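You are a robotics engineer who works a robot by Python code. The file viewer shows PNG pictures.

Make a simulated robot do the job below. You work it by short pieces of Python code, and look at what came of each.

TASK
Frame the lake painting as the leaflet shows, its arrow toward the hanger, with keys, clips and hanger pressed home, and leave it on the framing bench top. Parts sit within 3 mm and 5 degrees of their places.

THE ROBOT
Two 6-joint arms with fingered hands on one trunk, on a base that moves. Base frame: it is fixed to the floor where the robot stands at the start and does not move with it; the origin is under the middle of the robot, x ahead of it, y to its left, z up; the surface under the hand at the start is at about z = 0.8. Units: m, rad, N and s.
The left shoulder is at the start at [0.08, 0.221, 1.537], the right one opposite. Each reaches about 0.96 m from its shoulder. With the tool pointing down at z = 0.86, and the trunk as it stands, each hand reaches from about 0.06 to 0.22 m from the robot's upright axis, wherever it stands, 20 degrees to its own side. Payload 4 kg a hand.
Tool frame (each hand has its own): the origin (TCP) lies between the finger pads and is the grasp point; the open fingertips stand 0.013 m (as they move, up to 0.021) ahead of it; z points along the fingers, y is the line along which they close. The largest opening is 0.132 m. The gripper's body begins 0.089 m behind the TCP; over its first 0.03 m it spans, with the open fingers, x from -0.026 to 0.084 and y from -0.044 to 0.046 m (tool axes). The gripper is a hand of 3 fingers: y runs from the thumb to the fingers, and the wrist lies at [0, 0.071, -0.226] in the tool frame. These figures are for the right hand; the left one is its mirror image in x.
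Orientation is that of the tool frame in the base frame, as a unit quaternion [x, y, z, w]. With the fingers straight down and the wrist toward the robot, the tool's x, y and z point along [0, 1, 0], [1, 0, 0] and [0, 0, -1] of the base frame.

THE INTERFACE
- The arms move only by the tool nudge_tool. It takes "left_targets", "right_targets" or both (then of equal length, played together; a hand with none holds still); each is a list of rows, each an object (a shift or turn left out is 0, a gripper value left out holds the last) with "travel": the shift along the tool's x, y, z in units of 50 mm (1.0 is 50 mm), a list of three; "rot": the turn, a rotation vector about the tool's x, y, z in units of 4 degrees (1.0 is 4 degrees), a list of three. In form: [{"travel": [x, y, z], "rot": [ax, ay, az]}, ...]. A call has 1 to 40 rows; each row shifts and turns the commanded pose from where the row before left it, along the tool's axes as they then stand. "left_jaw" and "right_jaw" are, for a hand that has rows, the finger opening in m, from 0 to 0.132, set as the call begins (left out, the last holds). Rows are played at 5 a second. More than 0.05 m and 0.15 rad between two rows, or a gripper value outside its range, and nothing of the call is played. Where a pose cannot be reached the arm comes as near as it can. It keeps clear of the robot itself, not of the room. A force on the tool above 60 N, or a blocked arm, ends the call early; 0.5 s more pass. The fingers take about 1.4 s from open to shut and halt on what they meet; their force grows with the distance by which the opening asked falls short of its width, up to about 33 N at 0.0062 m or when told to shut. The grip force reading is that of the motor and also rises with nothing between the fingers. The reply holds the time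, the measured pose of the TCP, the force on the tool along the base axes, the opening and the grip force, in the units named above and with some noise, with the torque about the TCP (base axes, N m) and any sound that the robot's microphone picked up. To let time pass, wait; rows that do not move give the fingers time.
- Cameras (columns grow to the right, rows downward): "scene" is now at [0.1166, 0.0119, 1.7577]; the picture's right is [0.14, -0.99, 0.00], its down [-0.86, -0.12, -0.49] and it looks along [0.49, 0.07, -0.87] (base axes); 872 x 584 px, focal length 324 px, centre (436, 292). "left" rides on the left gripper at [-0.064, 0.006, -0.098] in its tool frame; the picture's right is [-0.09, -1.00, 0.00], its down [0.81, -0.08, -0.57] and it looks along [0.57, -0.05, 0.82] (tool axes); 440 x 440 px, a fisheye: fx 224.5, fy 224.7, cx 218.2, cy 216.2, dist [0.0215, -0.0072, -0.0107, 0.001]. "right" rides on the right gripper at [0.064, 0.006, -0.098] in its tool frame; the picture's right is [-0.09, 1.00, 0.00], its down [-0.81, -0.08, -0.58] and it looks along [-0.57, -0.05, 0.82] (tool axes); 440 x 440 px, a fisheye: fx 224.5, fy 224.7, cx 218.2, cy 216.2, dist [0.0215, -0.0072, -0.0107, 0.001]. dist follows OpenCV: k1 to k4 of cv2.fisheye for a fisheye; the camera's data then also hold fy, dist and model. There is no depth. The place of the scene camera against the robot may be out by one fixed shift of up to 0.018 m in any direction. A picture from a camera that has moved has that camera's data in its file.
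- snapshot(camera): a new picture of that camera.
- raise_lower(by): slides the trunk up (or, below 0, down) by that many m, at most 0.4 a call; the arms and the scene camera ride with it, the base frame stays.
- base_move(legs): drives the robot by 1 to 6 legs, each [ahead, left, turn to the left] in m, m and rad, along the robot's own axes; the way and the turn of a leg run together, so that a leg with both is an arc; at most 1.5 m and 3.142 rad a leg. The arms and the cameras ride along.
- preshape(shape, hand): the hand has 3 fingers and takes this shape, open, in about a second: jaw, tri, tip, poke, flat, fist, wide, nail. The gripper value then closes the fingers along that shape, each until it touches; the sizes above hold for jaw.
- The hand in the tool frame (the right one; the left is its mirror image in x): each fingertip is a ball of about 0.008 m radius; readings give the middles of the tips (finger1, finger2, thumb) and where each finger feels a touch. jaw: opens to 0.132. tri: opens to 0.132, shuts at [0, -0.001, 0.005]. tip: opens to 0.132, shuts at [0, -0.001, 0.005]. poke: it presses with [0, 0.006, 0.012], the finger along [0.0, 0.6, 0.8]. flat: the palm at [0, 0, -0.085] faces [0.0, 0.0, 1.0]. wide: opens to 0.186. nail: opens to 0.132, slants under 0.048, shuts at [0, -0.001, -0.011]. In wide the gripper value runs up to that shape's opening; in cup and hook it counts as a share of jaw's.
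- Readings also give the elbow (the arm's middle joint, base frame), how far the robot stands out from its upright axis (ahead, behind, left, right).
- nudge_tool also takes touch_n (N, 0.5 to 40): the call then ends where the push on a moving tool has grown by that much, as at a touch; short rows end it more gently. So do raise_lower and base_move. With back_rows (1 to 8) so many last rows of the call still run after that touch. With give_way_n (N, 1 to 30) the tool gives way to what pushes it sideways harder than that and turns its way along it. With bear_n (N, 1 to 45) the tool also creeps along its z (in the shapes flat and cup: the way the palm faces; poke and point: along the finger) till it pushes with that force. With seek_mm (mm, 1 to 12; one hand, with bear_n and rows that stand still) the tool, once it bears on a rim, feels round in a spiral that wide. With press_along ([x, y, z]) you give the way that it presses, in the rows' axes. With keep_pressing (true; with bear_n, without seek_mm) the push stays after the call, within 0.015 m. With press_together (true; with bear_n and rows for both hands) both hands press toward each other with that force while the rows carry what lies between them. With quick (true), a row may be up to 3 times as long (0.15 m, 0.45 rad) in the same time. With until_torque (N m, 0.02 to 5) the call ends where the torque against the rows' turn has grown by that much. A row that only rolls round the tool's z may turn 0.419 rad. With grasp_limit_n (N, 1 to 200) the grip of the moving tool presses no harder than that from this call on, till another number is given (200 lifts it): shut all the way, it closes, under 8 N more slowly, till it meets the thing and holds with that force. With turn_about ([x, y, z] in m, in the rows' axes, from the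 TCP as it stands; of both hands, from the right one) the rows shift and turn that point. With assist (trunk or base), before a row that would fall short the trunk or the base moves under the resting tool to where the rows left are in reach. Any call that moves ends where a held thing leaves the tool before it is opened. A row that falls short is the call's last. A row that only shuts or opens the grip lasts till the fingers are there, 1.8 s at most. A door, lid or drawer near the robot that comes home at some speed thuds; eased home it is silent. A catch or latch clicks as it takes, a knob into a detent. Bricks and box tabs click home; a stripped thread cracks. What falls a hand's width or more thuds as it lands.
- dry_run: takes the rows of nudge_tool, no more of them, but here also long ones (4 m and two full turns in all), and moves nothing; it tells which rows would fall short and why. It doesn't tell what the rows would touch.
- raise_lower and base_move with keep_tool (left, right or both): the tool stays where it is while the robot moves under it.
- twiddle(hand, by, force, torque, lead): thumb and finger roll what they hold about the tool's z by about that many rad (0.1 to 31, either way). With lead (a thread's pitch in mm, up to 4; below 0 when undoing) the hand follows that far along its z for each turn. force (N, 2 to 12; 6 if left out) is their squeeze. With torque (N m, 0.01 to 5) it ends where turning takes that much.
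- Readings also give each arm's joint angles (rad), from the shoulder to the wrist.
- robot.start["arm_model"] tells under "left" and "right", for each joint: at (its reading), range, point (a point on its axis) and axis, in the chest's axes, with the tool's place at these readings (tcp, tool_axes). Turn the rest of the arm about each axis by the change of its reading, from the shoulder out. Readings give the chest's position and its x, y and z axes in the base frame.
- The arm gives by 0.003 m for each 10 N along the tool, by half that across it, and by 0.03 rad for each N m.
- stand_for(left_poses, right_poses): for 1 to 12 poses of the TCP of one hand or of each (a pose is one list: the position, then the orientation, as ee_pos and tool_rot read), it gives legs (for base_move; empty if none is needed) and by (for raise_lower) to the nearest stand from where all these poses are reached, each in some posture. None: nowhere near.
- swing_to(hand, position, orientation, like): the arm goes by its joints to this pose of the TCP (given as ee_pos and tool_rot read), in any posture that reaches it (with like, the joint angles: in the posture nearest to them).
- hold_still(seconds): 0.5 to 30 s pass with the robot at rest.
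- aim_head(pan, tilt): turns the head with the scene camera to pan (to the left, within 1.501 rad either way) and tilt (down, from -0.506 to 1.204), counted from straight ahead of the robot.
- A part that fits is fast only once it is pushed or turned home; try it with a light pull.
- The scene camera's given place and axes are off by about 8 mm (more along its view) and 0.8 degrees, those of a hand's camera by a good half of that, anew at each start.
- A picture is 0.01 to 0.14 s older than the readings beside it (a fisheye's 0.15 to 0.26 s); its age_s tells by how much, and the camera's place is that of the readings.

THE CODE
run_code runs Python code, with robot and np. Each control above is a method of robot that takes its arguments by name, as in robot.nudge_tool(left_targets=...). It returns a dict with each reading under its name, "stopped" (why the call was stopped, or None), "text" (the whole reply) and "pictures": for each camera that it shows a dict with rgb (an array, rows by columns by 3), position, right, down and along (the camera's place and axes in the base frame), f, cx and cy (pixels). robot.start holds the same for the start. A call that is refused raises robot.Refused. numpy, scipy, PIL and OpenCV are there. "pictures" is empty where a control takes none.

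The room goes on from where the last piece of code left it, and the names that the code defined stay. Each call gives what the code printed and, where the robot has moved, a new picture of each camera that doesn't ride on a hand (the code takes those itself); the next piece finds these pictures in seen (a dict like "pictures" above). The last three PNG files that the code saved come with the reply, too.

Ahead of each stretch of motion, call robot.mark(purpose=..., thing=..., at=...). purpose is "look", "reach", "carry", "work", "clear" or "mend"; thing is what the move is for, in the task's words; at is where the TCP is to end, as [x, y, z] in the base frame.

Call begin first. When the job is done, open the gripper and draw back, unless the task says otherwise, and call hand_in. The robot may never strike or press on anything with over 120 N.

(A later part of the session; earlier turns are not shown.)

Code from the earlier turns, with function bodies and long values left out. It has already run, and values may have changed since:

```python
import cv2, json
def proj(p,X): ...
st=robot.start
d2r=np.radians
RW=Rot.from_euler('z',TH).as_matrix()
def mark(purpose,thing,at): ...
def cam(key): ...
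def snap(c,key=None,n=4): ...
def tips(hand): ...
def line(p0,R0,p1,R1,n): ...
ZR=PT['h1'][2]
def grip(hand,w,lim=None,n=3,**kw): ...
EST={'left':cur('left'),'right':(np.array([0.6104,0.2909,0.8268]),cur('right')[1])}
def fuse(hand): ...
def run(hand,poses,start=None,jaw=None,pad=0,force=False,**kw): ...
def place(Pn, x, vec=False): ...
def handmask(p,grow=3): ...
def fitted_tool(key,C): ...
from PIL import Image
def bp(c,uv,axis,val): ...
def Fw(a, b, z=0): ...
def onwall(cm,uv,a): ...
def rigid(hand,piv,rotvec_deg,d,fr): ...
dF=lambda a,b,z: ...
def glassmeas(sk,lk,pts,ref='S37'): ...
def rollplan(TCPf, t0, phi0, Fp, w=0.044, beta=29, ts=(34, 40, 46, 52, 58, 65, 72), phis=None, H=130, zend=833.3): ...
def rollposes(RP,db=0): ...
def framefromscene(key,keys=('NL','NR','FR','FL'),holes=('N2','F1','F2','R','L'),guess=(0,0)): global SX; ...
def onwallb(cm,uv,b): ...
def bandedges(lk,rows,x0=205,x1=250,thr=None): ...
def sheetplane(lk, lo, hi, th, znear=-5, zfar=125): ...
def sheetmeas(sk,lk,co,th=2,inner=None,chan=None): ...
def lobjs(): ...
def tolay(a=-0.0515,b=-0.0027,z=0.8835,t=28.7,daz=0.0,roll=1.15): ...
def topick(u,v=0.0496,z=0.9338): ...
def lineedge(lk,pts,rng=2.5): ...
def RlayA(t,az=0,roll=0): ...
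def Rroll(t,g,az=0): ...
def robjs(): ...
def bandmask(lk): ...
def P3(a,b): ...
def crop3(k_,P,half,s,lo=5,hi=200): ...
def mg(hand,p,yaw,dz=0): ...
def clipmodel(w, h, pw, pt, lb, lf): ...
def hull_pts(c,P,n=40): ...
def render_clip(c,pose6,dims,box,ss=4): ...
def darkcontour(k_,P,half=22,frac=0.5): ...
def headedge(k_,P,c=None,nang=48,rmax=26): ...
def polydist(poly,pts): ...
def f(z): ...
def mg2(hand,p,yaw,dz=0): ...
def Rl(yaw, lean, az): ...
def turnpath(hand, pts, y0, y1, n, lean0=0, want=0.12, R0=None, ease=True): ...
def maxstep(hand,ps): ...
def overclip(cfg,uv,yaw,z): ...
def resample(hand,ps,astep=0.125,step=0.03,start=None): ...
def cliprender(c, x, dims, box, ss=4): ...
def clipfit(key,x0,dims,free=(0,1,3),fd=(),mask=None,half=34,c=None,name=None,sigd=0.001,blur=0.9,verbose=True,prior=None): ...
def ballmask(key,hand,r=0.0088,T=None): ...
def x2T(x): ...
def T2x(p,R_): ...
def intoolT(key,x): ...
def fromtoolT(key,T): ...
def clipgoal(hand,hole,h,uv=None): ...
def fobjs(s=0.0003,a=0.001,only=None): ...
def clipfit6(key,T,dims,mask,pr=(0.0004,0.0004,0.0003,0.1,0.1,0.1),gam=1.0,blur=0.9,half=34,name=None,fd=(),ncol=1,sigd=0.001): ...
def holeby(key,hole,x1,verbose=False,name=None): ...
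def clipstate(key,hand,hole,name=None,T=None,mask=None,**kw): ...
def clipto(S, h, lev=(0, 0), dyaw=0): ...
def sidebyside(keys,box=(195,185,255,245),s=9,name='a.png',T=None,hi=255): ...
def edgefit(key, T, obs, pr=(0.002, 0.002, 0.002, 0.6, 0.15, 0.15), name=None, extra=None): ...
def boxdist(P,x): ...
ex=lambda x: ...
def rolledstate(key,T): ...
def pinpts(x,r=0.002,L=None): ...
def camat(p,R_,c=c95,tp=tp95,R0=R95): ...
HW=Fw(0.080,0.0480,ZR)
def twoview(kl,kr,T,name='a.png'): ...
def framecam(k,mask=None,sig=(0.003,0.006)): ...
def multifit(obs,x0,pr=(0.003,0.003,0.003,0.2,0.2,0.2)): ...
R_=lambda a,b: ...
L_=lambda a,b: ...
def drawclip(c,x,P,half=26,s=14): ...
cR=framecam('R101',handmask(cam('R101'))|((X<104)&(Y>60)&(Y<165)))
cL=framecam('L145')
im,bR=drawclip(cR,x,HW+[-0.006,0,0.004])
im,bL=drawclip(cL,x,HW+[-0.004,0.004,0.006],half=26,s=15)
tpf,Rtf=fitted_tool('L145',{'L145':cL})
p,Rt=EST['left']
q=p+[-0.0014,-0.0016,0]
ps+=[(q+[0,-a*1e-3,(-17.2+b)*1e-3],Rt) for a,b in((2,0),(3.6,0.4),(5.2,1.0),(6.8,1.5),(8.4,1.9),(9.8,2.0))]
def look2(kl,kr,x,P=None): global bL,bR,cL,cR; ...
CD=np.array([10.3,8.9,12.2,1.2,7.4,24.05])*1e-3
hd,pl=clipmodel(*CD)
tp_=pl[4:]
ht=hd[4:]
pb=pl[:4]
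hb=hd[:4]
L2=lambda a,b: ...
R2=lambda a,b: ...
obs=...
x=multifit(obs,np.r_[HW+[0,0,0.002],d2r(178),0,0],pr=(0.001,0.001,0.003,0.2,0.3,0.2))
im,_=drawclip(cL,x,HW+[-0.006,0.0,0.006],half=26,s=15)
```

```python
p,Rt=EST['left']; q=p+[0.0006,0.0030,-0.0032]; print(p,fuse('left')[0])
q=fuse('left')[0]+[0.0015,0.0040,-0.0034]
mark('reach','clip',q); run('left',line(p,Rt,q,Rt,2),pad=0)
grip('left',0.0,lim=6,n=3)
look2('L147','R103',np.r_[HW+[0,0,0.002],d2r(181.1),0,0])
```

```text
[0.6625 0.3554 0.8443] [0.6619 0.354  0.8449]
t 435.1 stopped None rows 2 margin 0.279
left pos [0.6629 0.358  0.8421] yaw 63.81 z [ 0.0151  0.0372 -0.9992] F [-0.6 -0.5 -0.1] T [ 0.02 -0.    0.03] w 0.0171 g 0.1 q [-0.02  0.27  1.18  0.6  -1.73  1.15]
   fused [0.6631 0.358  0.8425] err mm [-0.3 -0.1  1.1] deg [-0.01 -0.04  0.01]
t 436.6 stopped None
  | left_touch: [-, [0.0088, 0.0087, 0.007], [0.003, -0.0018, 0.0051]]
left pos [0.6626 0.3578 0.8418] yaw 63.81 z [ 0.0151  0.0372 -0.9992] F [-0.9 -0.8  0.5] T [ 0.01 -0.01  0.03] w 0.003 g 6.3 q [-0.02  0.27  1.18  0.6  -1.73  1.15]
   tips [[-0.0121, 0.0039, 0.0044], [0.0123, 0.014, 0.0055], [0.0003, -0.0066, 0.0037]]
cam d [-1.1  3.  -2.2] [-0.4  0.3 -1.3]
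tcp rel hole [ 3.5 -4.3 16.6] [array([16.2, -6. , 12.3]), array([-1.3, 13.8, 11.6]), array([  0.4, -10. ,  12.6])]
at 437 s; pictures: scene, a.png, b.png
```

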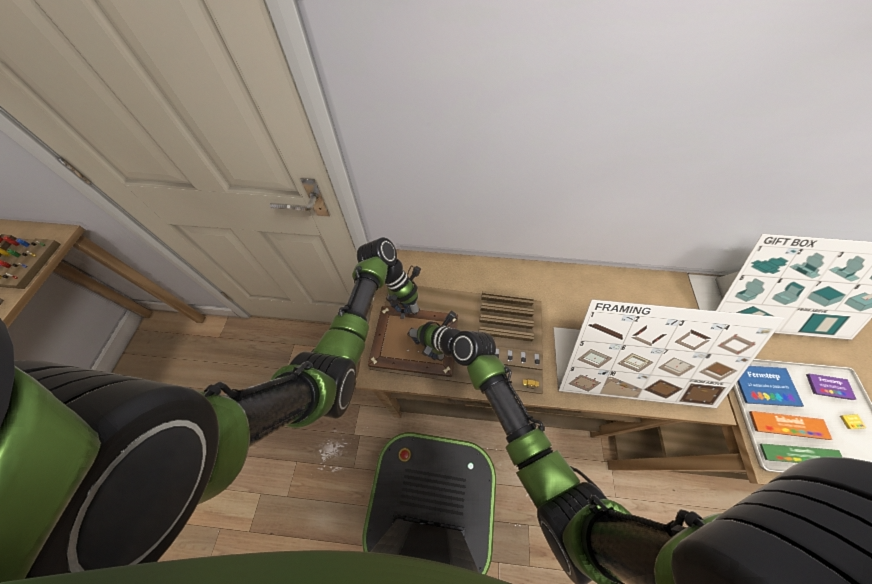

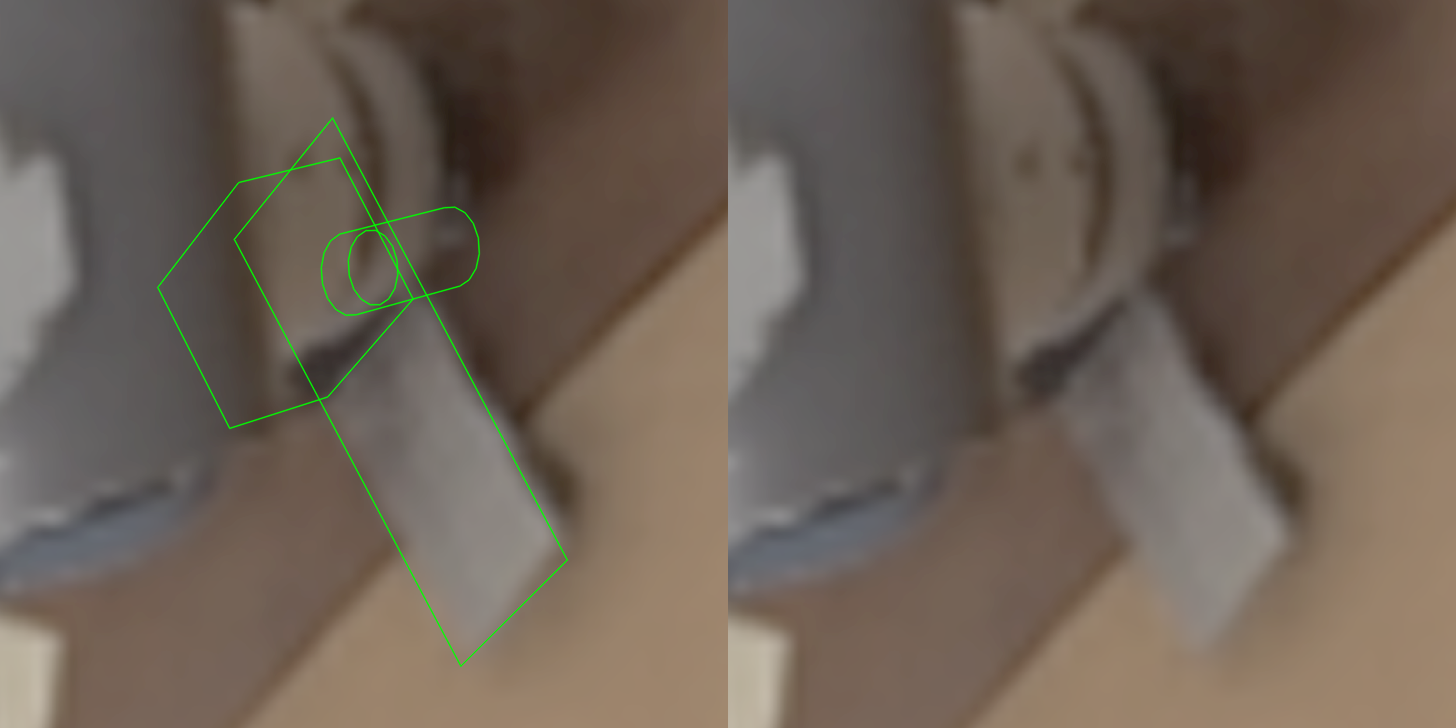

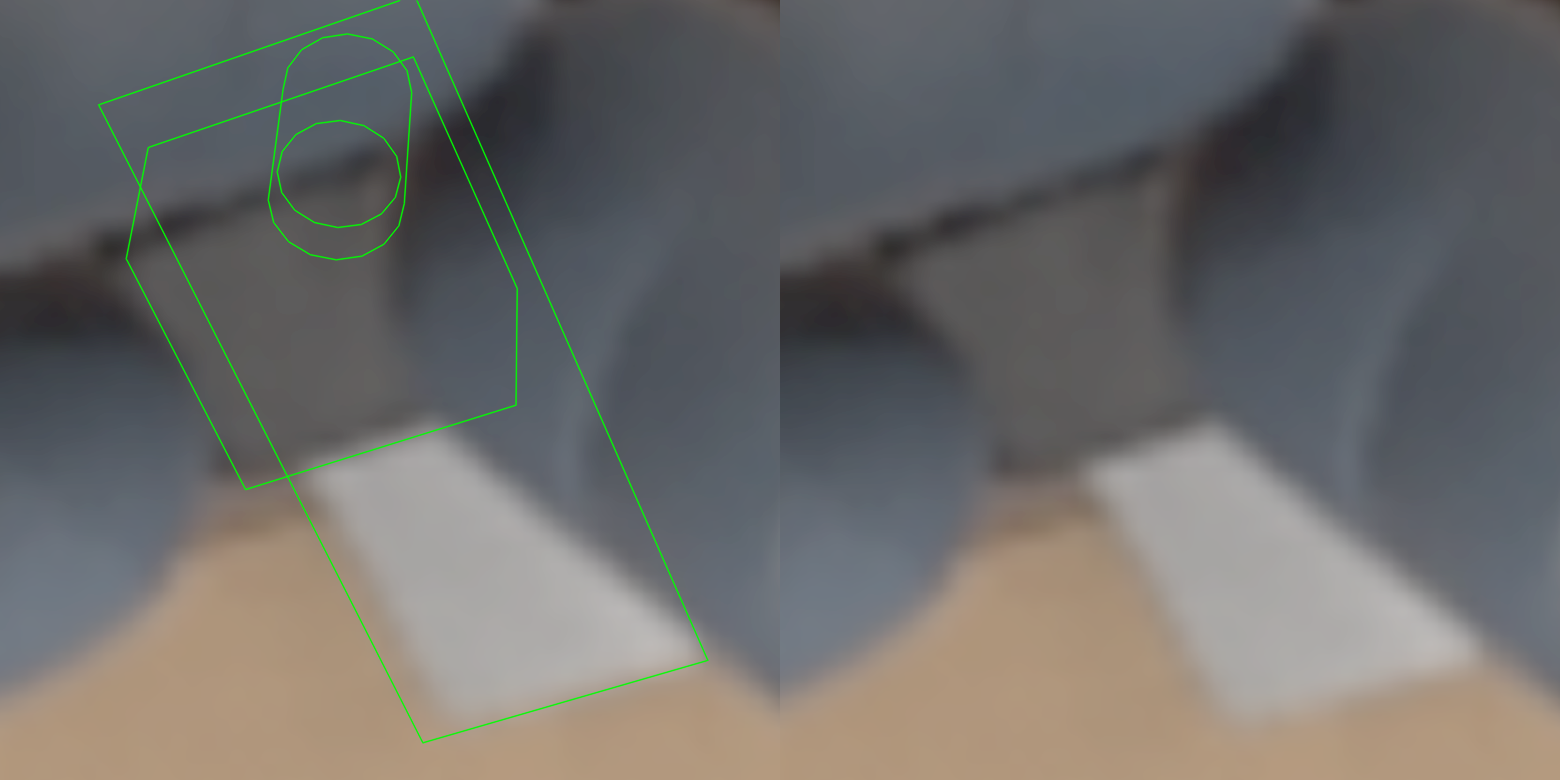

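```python
EST['left']=fuse('left'); p,Rt=EST['left']
mark('work','clip',p-[0,0,0.002])
r=run('left',[(p,Rt)]*9,bear_n=20,grasp_limit_n=12); print(tips('left'))
look2('L148','R104',np.r_[HW+[0,0,0.0],d2r(181.1),0,0])
```

```text
t 438.6 stopped None rows 9 margin 0.28
  | left_touch: [-, [0.0098, 0.0095, 0.0069], [0.0006, -0.003, 0.006]]
  | heard: snap
left pos [0.6643 0.357  0.8372] yaw 63.81 z [ 0.0176  0.0386 -0.9991] F [-6.4 -4.1 19.2] T [0.09 0.09 0.05] w 0.0033 g 12.1 q [-0.02  0.28  1.15  0.59 -1.71  1.14]
   fused [0.6642 0.3567 0.8375] err mm [ 1.5 -1.1 -4.7] deg [ 0.1  -0.1   0.03]
[[-0.0118  0.002   0.0027]
 [ 0.0123  0.014   0.0055]
 [-0.0004 -0.0058  0.0021]]
cam d [-2.7  2.7 -1.6] [-1.3  0.6 -2.1]
tcp rel hole [ 3.3 -5.9 12.3] [array([14.8, -9.2,  9.7]), array([-1.5, 12.3,  7.4]), array([  1.1, -11.2,  10. ])]
at 439 s; pictures: scene, a.png, b.png
```

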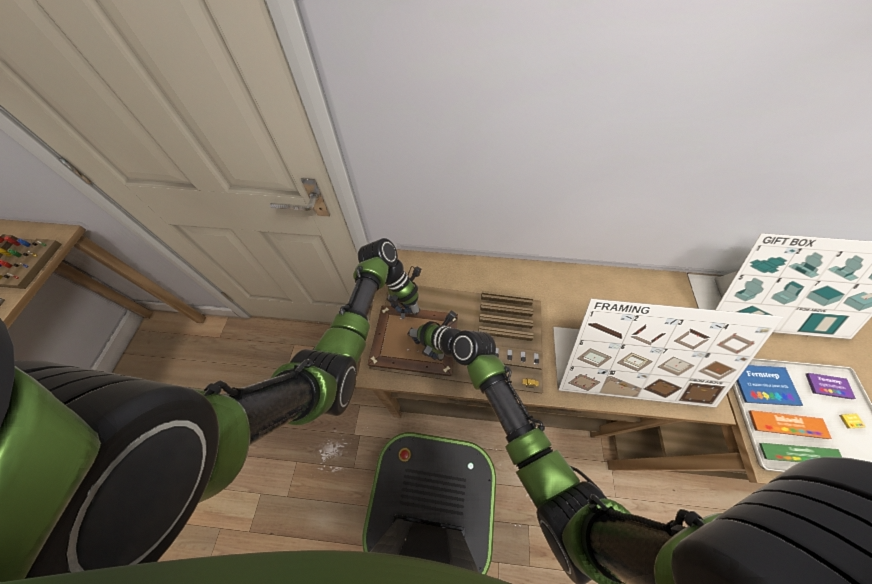

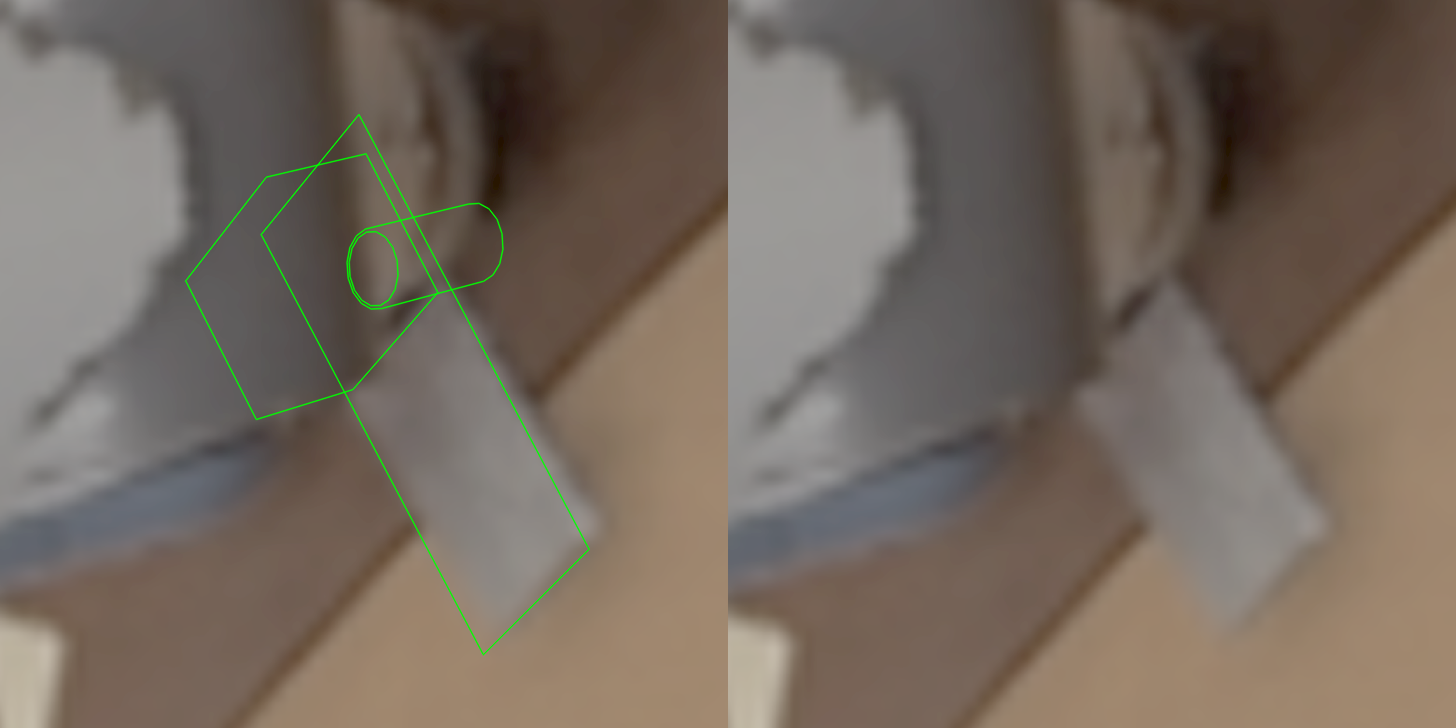

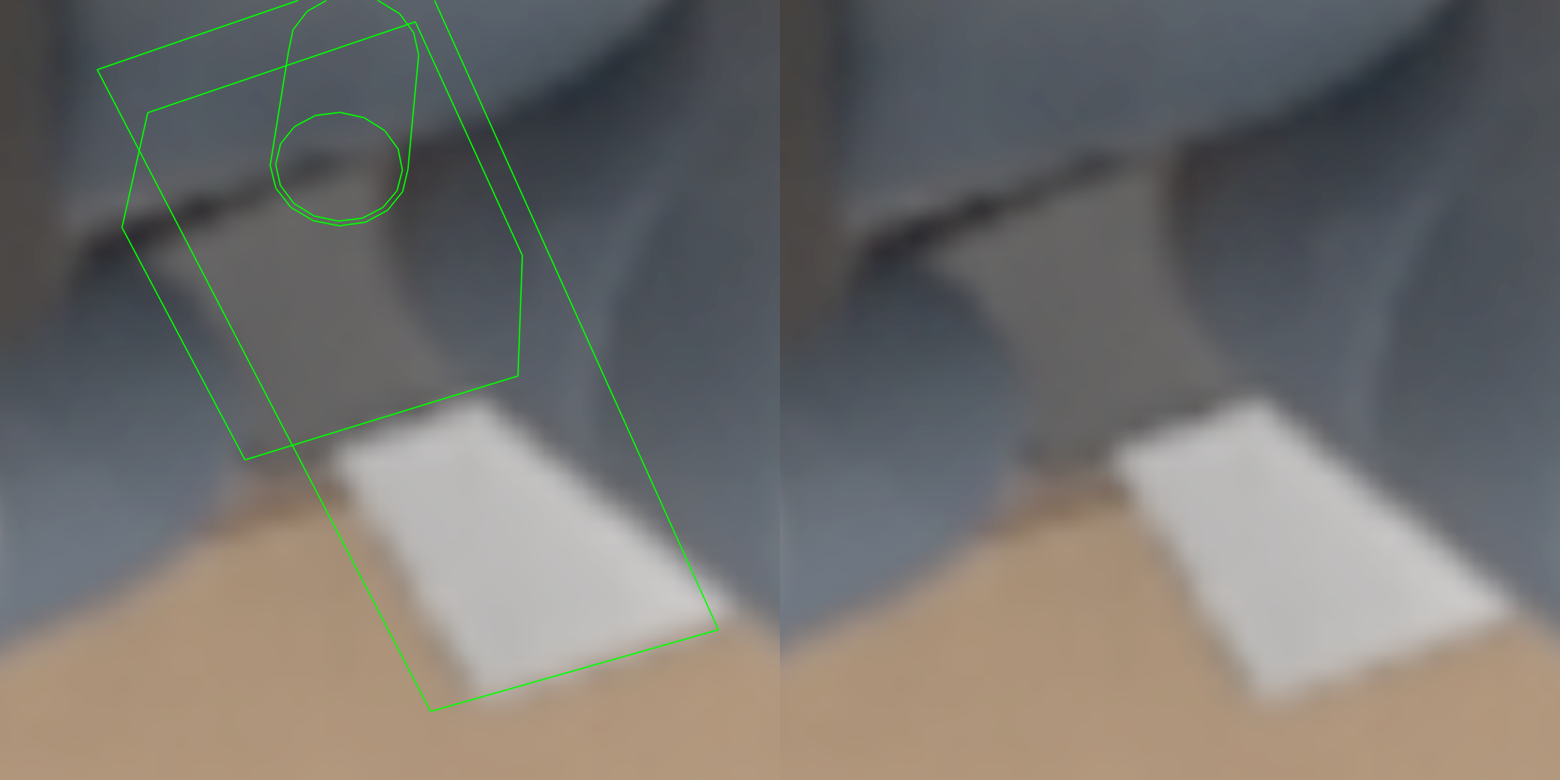

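```python
p,Rt=EST['left']; F=RW.T@st['left_wrist_force']
cmd=p+Rt@[0,0,0.00047*19.2]; EST['left']=(cmd,Rt)
q=p+[0,0,0.0022]
mark('work','clip',q); r=run('left',line(cmd,Rt,q,Rt,3),pad=3); print(tips('left'))
look2('L149','R105',np.r_[HW+[0,0,0.0],d2r(181.1),0,0])
m=ballmask('L149','left')
x,d=clipfit('L149',np.r_[HW,d2r(183),0,0],CD,free=(0,1,3),mask=m,c=cL); print((x[:3]-HW)*1e3)
```

```text
t 439.9 stopped None rows 6 margin 0.296
  | left_touch: [-, [0.0091, 0.0095, 0.0061], [0.0011, -0.0014, 0.0048]]
left pos [0.6614 0.3587 0.8407] yaw 63.81 z [ 0.0151  0.0372 -0.9992] F [-0.1 -1.5  0.5] T [ 0.02 -0.   -0.01] w 0.0011 g 11.7 q [-0.02  0.27  1.18  0.6  -1.73  1.14]
   fused [0.6622 0.3576 0.8406] err mm [-2.   1.   0.8] deg [-0.14  0.05  0.04]
[[-0.0118  0.002   0.0027]
 [ 0.0117  0.015   0.0059]
 [-0.0004 -0.0058  0.0021]]
cam d [-1.8  1.7 -1.8] [-0.3 -1.  -2.3]
tcp rel hole [ 2.9 -6.  14.9] [array([14.4, -9.3, 12.3]), array([-0.8, 12.8,  9.7]), array([  0.8, -11.3,  12.6])]
L149 clip [0.6579 0.3647 0.8238] ypr [185.9   0.    0. ] dims [10.3   8.9  12.2   1.2   7.4  24.05] cost 34.6
[-0.258   0.0466  0.    ]
at 440 s; pictures: scene, a.png, b.png
```

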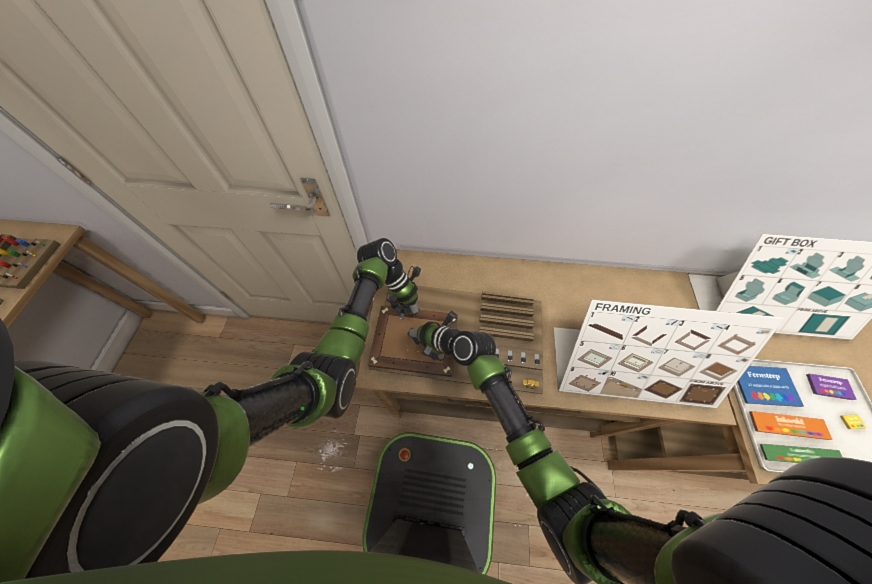

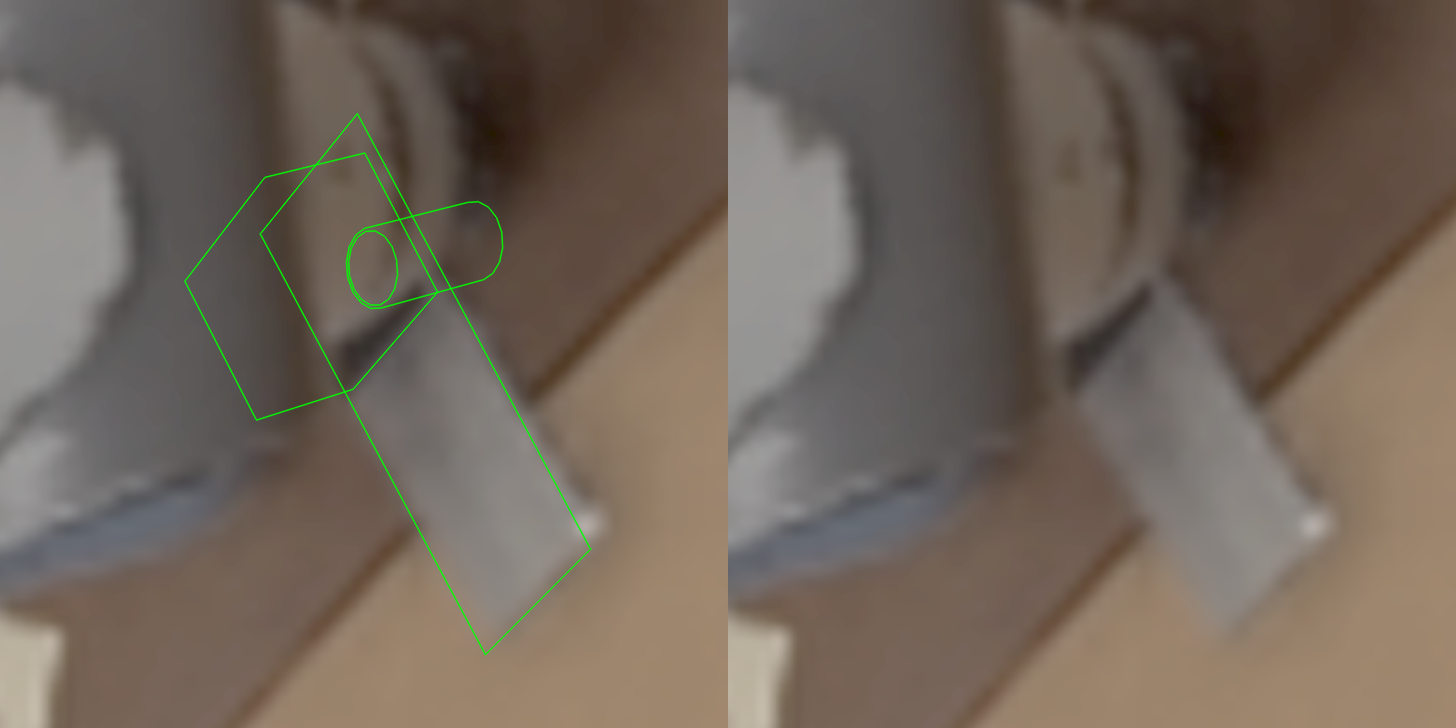

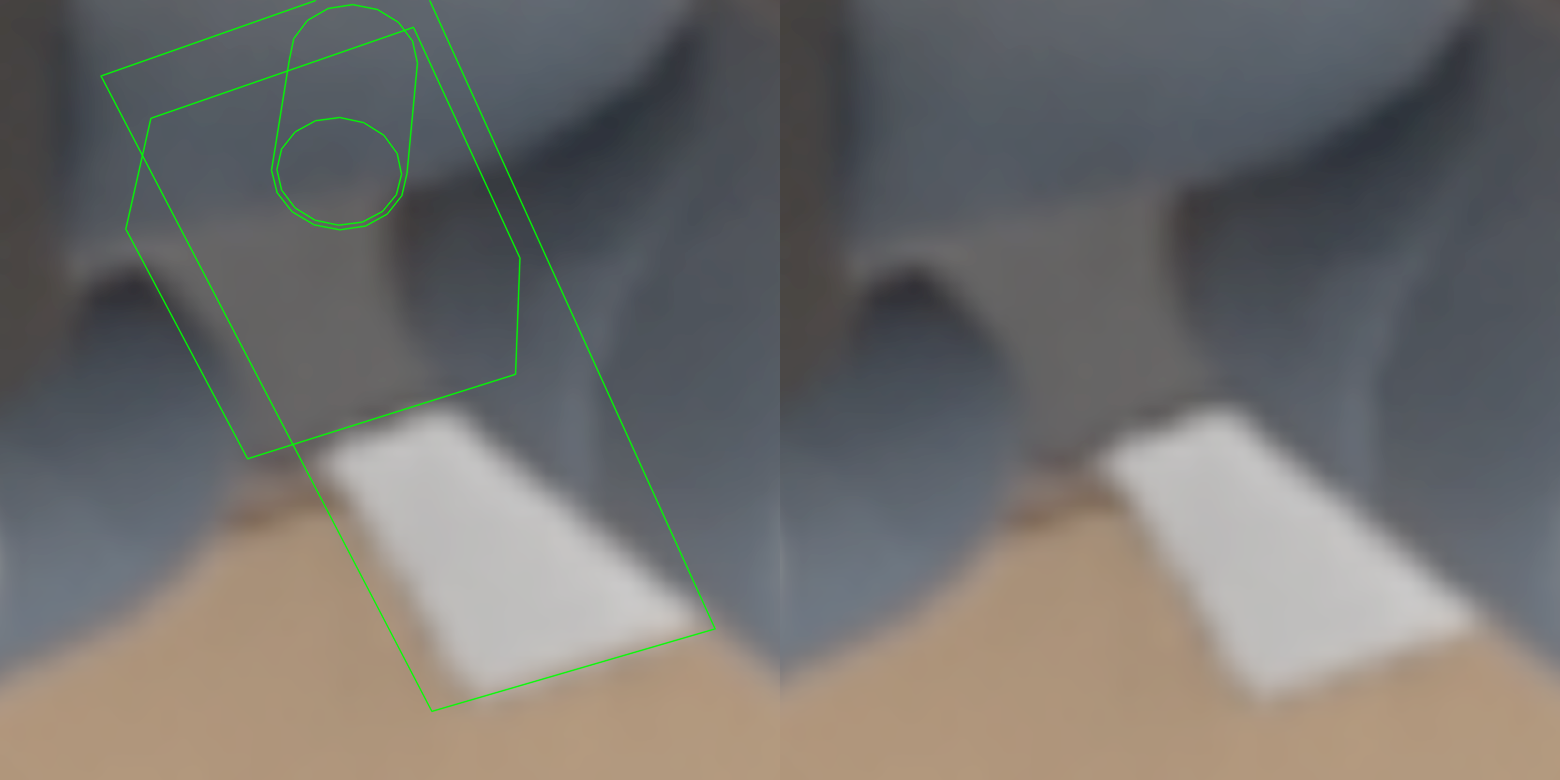

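```python
p,Rt=EST['left']; piv=p+[-0.0029,0.006,0]
ps=rigid('left',piv,(0,0,-5.0),np.zeros(3),(0.5,1))
mark('work','clip',ps[-1][0]); r=run('left',ps,pad=3,until_torque=0.3); print(tips('left'))
look2('L150','R106',np.r_[HW+[0,0,0.0],d2r(181.1),0,0])
x,d=clipfit('L150',np.r_[HW,d2r(183),0,0],CD,free=(0,1,3),mask=ballmask('L150','left'),c=cL); print((x[:3]-HW)*1e3)
def frameyaw(k,c_):
    A=np.array([bp(cam(k),proj(c_,Fw(a,b,ZR)),2,ZR) for a,b in((0,0),(0.05,0),(0,0.05))]); return A[0][:2],round((np.degrees(np.arctan2(*(A[1]-A[0])[1::-1]))+np.degrees(np.arctan2(*(A[2]-A[0])[1::-1]))-90)/2,2)
print(frameyaw('L150',cL),frameyaw('R106',cR))
```

```text
t 441.2 stopped None rows 5 margin 0.251
  | left_touch: [-, [0.0079, 0.0096, 0.0069], [0.0012, -0.0009, 0.0064]]
left pos [0.6613 0.3575 0.8396] yaw 58.44 z [ 0.02    0.0333 -0.9992] F [-0.9  0.9  2.2] T [0.01 0.02 0.05] w 0.0011 g 4.7 q [-0.02  0.28  1.16  0.57 -1.77  1.07]
   fused [0.6612 0.3579 0.8409] err mm [-2.4  1.4  1.1] deg [-0.06  0.03 -0.37]
[[-0.0111  0.0033  0.0038]
 [ 0.0123  0.0138  0.0067]
 [-0.0004 -0.0058  0.0021]]
cam d [-0.6  0.2 -2.1] [-0.4 -1.1 -2.1]
tcp rel hole [ 2.4 -6.  16.3] [array([13.7, -8.9, 12.6]), array([-0.7, 12.4, 10.1]), array([ -0.2, -11.1,  13.9])]
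L150 clip [0.6578 0.3645 0.8238] ypr [184.9   0.    0. ] dims [10.3   8.9  12.2   1.2   7.4  24.05] cost 22.5
[-0.4004 -0.0913  0.    ]
(array([0.5769, 0.3145]), np.float64(1.13)) (array([0.5797, 0.315 ]), np.float64(1.18))
at 441 s; pictures: scene, a.png, b.png
```

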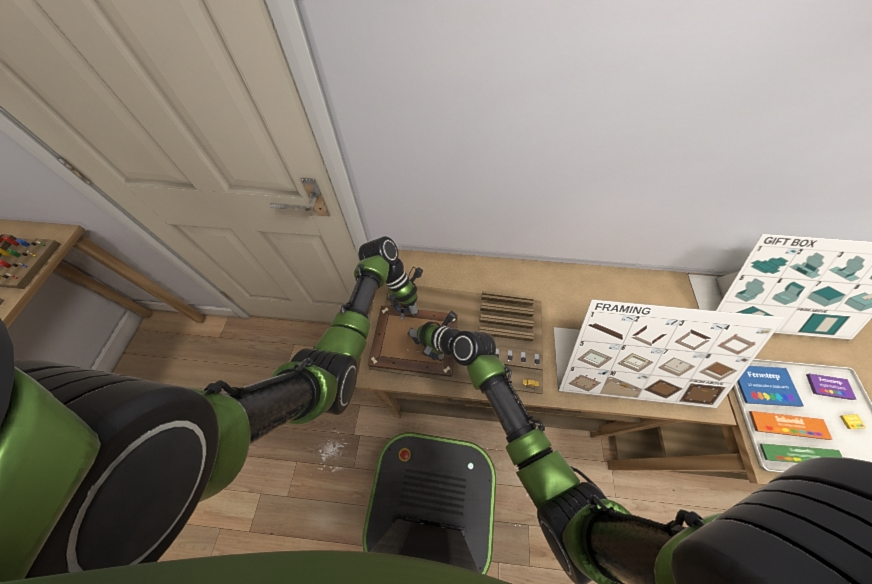

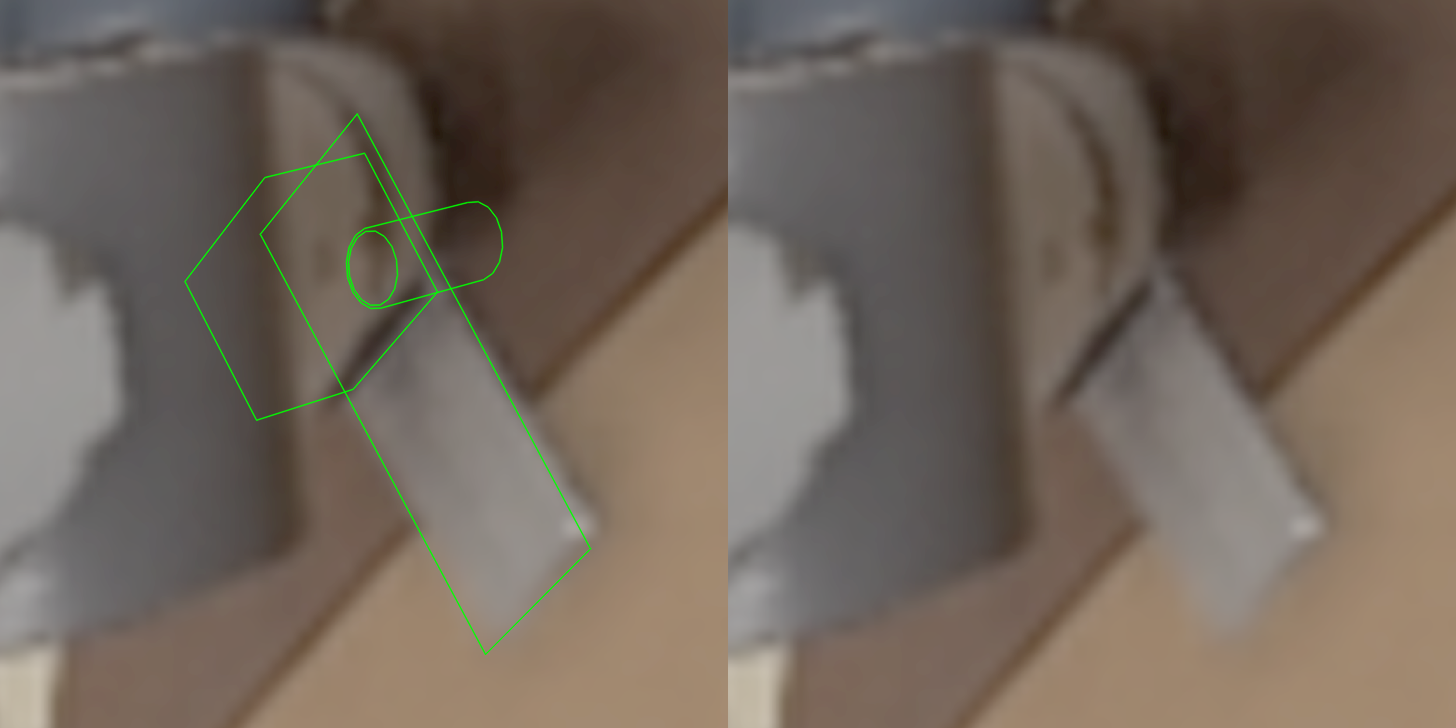

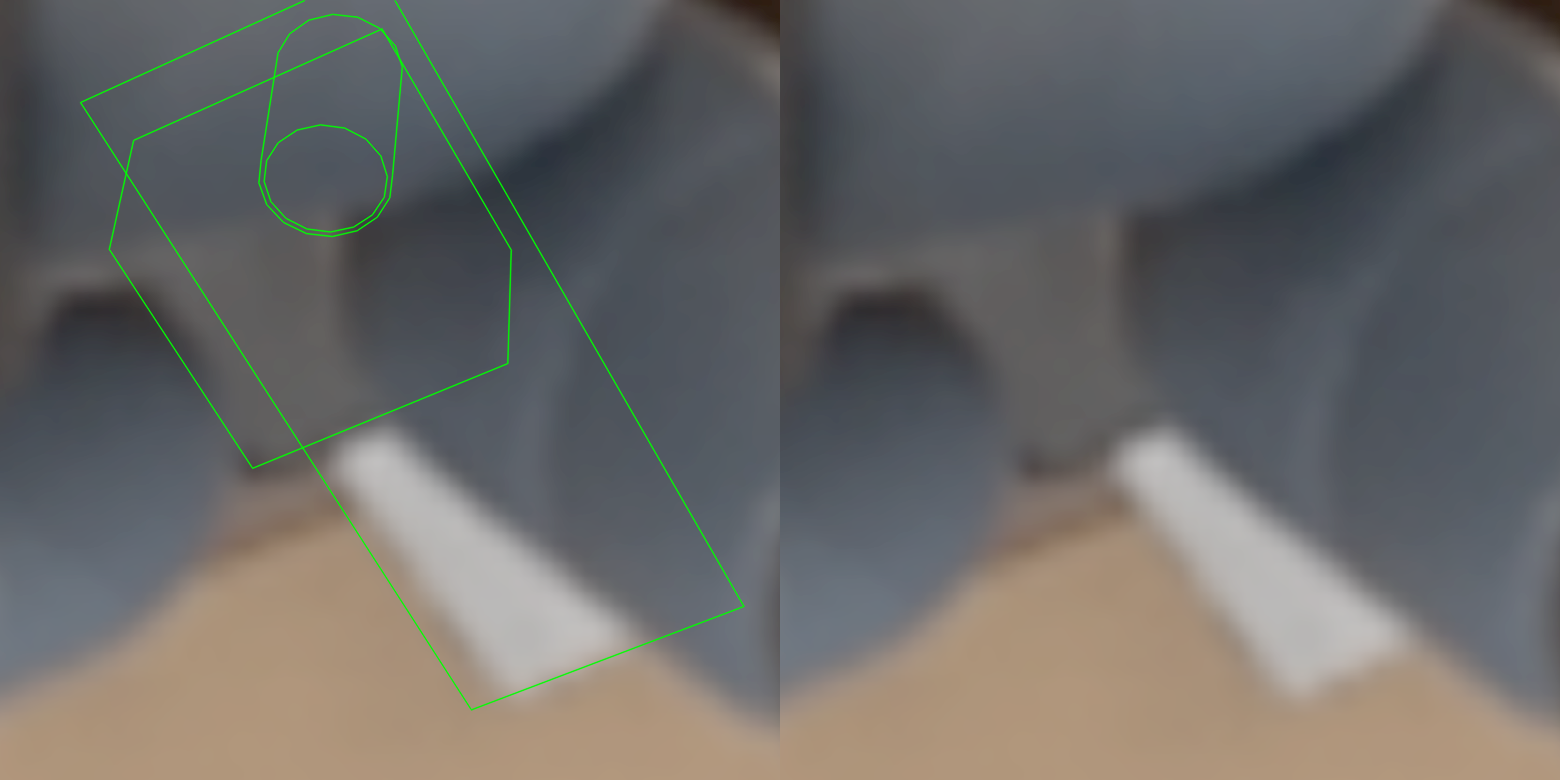

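```python
EST['left']=fuse('left'); p,Rt=EST['left']
ps=[(p+[0,0,0.003],Rt),(p+[0,0,0.010],Rt),(p+[-0.002,-0.002,0.017],Rt)]
mark('clear','clip',ps[-1][0]); r=run('left',ps,jaw=0.02,pad=3); print(tips('left'))
look2('L151','R107',np.r_[HW+[0,0,0.0],d2r(181.1),0,0])
x,d=clipfit('L151',np.r_[HW,d2r(183),0,0],CD,free=(0,1,3),mask=ballmask('L151','left'),c=cL,name='c.png'); print((x[:3]-HW)*1e3)
x,d=clipfit('L151',x,CD,free=(0,1,3),fd=(0,1,2,4,5),mask=ballmask('L151','left'),c=cL); print((x[:3]-HW)*1e3)
print(frameyaw('L151',cL),frameyaw('R107',cR))
```

```text
t 442.6 stopped None rows 6 margin 0.194
left pos [0.66   0.3553 0.8574] yaw 58.44 z [ 0.02    0.0333 -0.9992] F [ 0.9 -0.1  0.7] T [ 0.02 -0.02 -0.03] w 0.0198 g 0.0 q [-0.03  0.26  1.23  0.58 -1.82  1.1 ]
   fused [0.6607 0.355  0.8574] err mm [ 1.5 -0.9 -0.5] deg [ 0.01  0.03 -0.01]
[[-0.0119  0.0162  0.0047]
 [ 0.0114  0.0189  0.0047]
 [ 0.0008 -0.0189  0.0044]]
cam d [-3.   1.8 -0.9] [-0.5 -1.2 -2. ]
tcp rel hole [ 0.3 -8.1 32.6] [array([19. , -0.4, 28.5]), array([ 0.5, 14.1, 28.7]), array([-10.2, -23.6,  27.5])]
L151 clip [0.6581 0.3647 0.8238] ypr [183.6   0.    0. ] dims [10.3   8.9  12.2   1.2   7.4  24.05] cost 302.1
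[-0.0562  0.1026  0.    ]
L151 clip [0.6589 0.3652 0.8238] ypr [185.6   0.    0. ] dims [11.84 10.48 11.6   1.2   5.17 24.58] cost 149.1
[0.7621 0.6072 0.    ]
(array([0.5808, 0.3131]), np.float64(1.14)) (array([0.5797, 0.315 ]), np.float64(1.18))
at 443 s; pictures: scene, a.png, b.png, c.png
```

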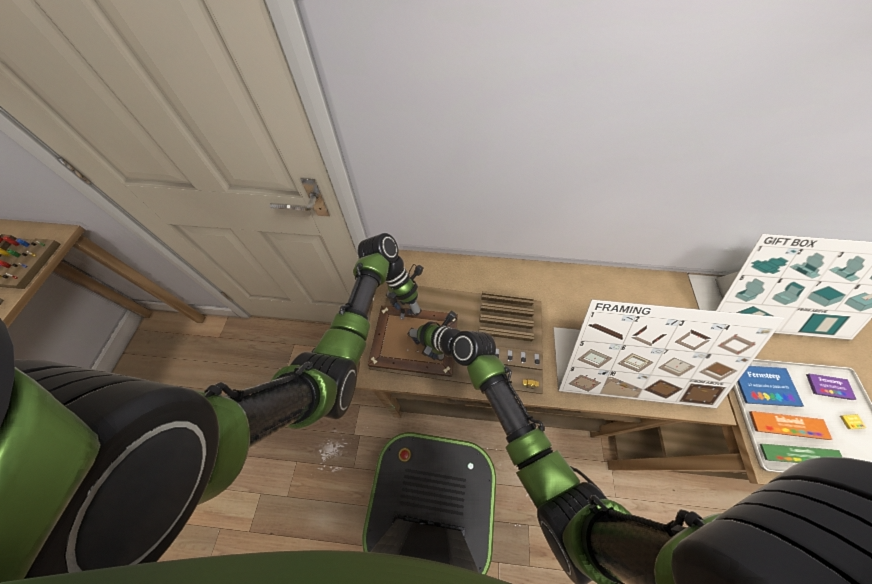

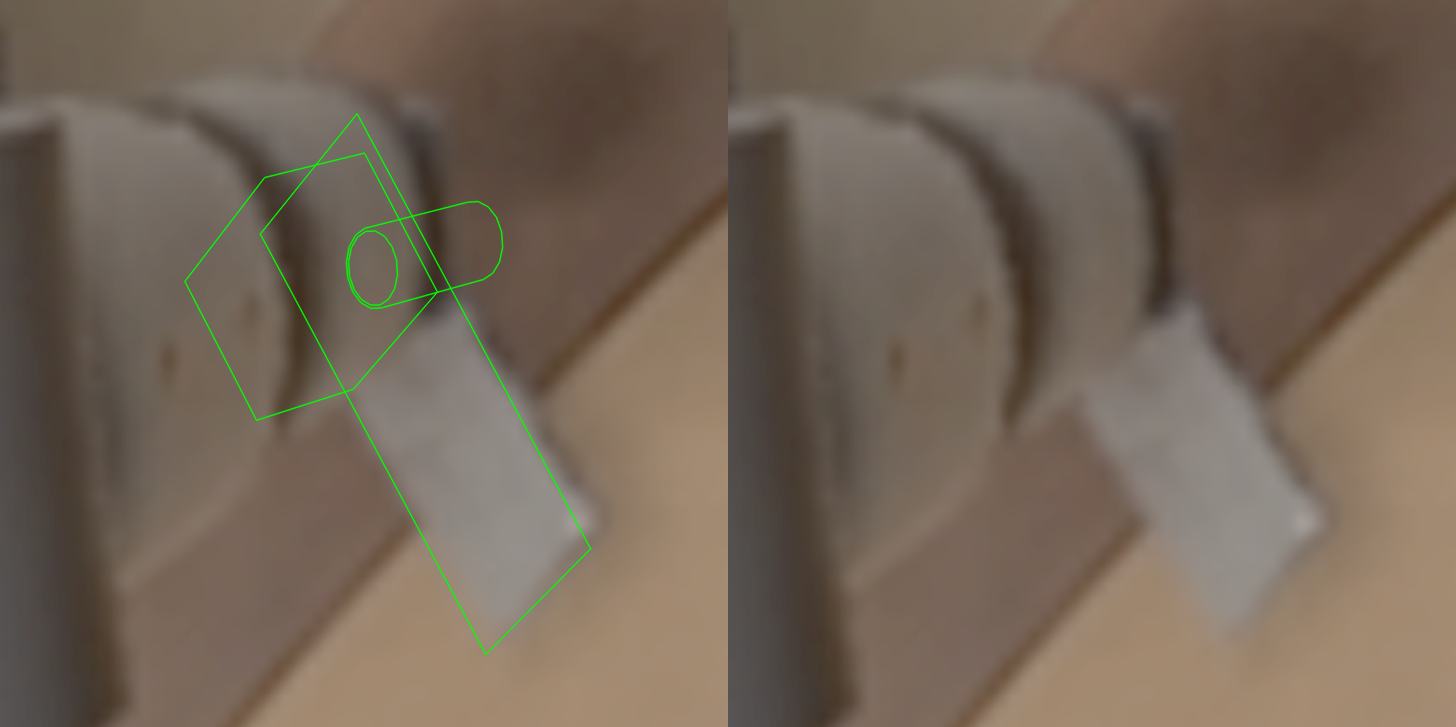

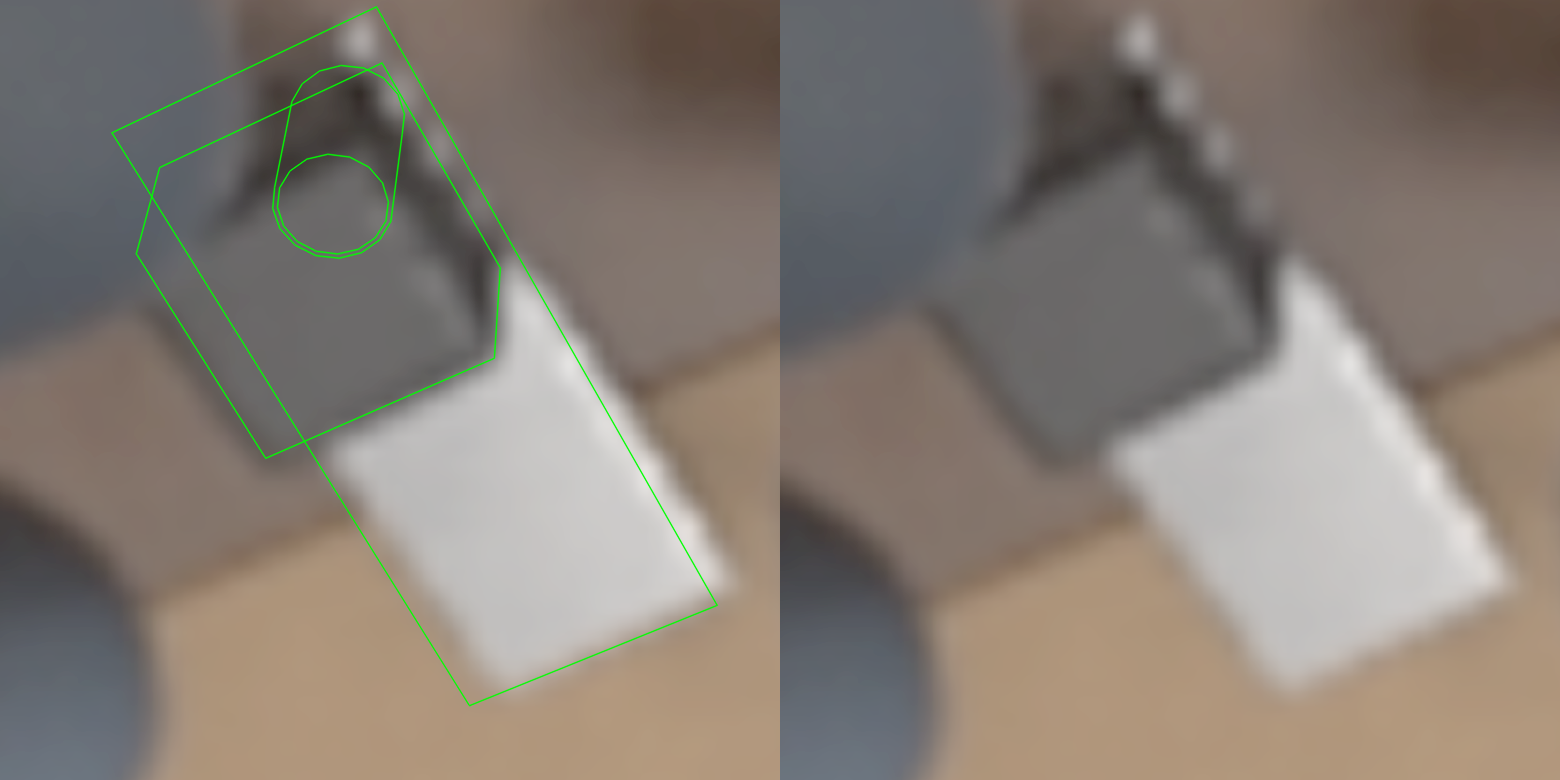

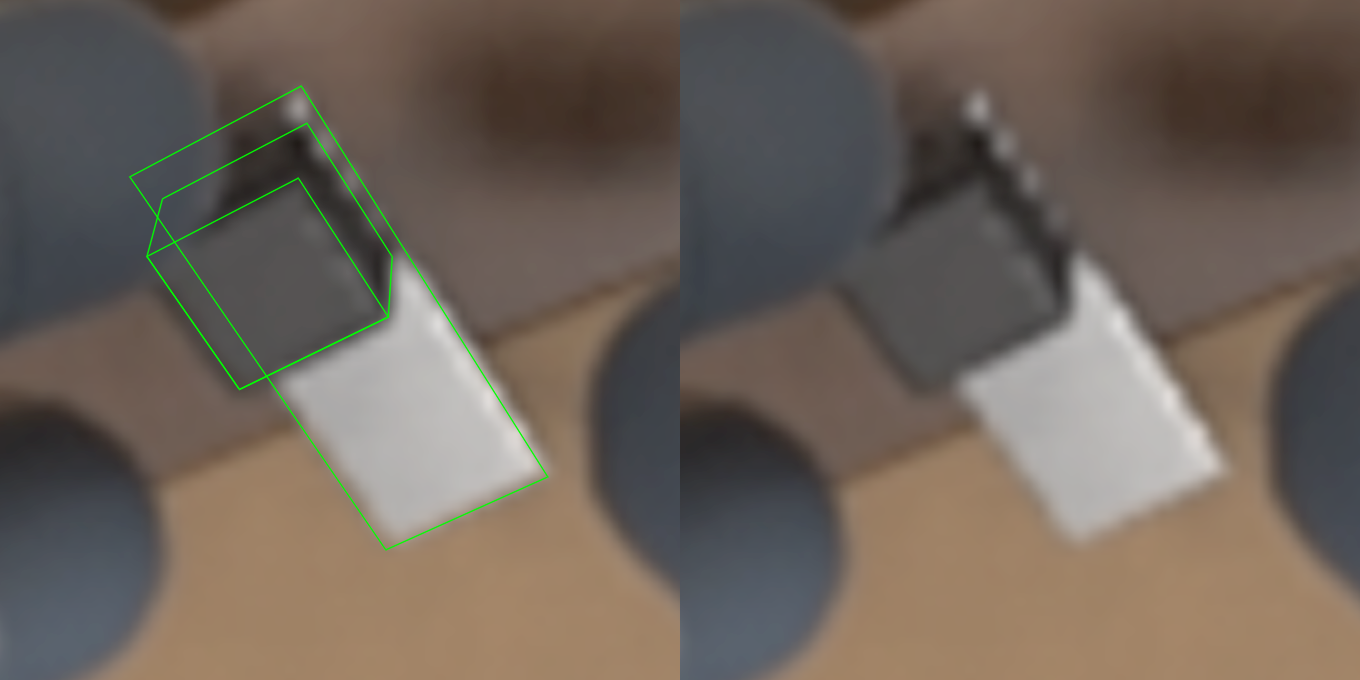

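```python
snap('left','L152',n=12); cL=framecam('L152')
def rect(c,P,yaw,z,ax=(-12,30),ay=(-14,14),res=0.05):
    xs=np.arange(*ax,res)*1e-3; ys=np.arange(*ay,res)*1e-3; Xg,Yg=np.meshgrid(xs,ys,indexing='ij'); cs,sn=np.cos(d2r(yaw)),np.sin(d2r(yaw))
    W=np.stack([P[0]+cs*Xg-sn*Yg,P[1]+sn*Xg+cs*Yg,np.full_like(Xg,z)],-1); uv=proj(c,W).astype(np.float32)
    return cv2.remap(c['rgb'].astype(np.float32),uv[...,0],uv[...,1],cv2.INTER_LANCZOS4),xs*1e3,ys*1e3
def tongueyaw(c,P,yaw,name=None,x0=(11,11),x1=22,z=None):
    im,xs,ys=rect(c,P,yaw,(z or ZR)+0.0012); g=im.mean(2); g2=im[...,2]; out=[]; vis=np.ascontiguousarray(np.clip(im*1.2,0,255).astype(np.uint8))
    for sg,xa in zip((-1,1),x0):
        pts=[]
        for xx in np.arange(xa,x1,0.5):
            i=np.searchsorted(xs,xx); pr_=g2[i-5:i+5].mean(0); G=-sg*(pr_[16:]-pr_[:-16]); yy=ys[8:-8]; G=G*(np.abs(yy*sg-6)<4); j=G.argmax(); w=np.clip(G-0.6*G[j],0,None)*(np.abs(yy-yy[j])<1.2); y=(w*yy).sum()/w.sum(); pts.append((xx,y))
            cv2.circle(vis,(int((y-ys[0])/0.05),i),2,(255,0,0),-1)
        pts=np.array(pts); k=np.polyfit(pts[:,0],pts[:,1],1); out.append((np.degrees(np.arctan(k[0])),np.polyval(k,20)))
    mid=(out[0][1]+out[1][1])/2; print('edge angles %.1f %.1f | width %.1f | mid at 20 mm %.2f -> %.1f deg'%(out[0][0],out[1][0],out[1][1]-out[0][1],mid,np.degrees(mid/20)))
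    i0=np.searchsorted(xs,0); j0=np.searchsorted(ys,0); cv2.line(vis,(j0,0),(j0,len(xs)),(0,255,0),1); cv2.line(vis,(0,i0),(len(ys),i0),(0,255,0),1)
    if name: Image.fromarray(vis).save(name)
    return vis
a=tongueyaw(cL,HW,181.1,x0=(11,3)); b=tongueyaw(cR,HW,181.1,x0=(11,11)); Image.fromarray(np.hstack([a,b])).save('a.png')
```

```text
edge angles 4.6 9.9 | width 12.2 | mid at 20 mm 1.49 -> 4.3 deg
edge angles 3.0 2.1 | width 12.2 | mid at 20 mm 0.87 -> 2.5 deg
at 443 s; pictures: a.png
```

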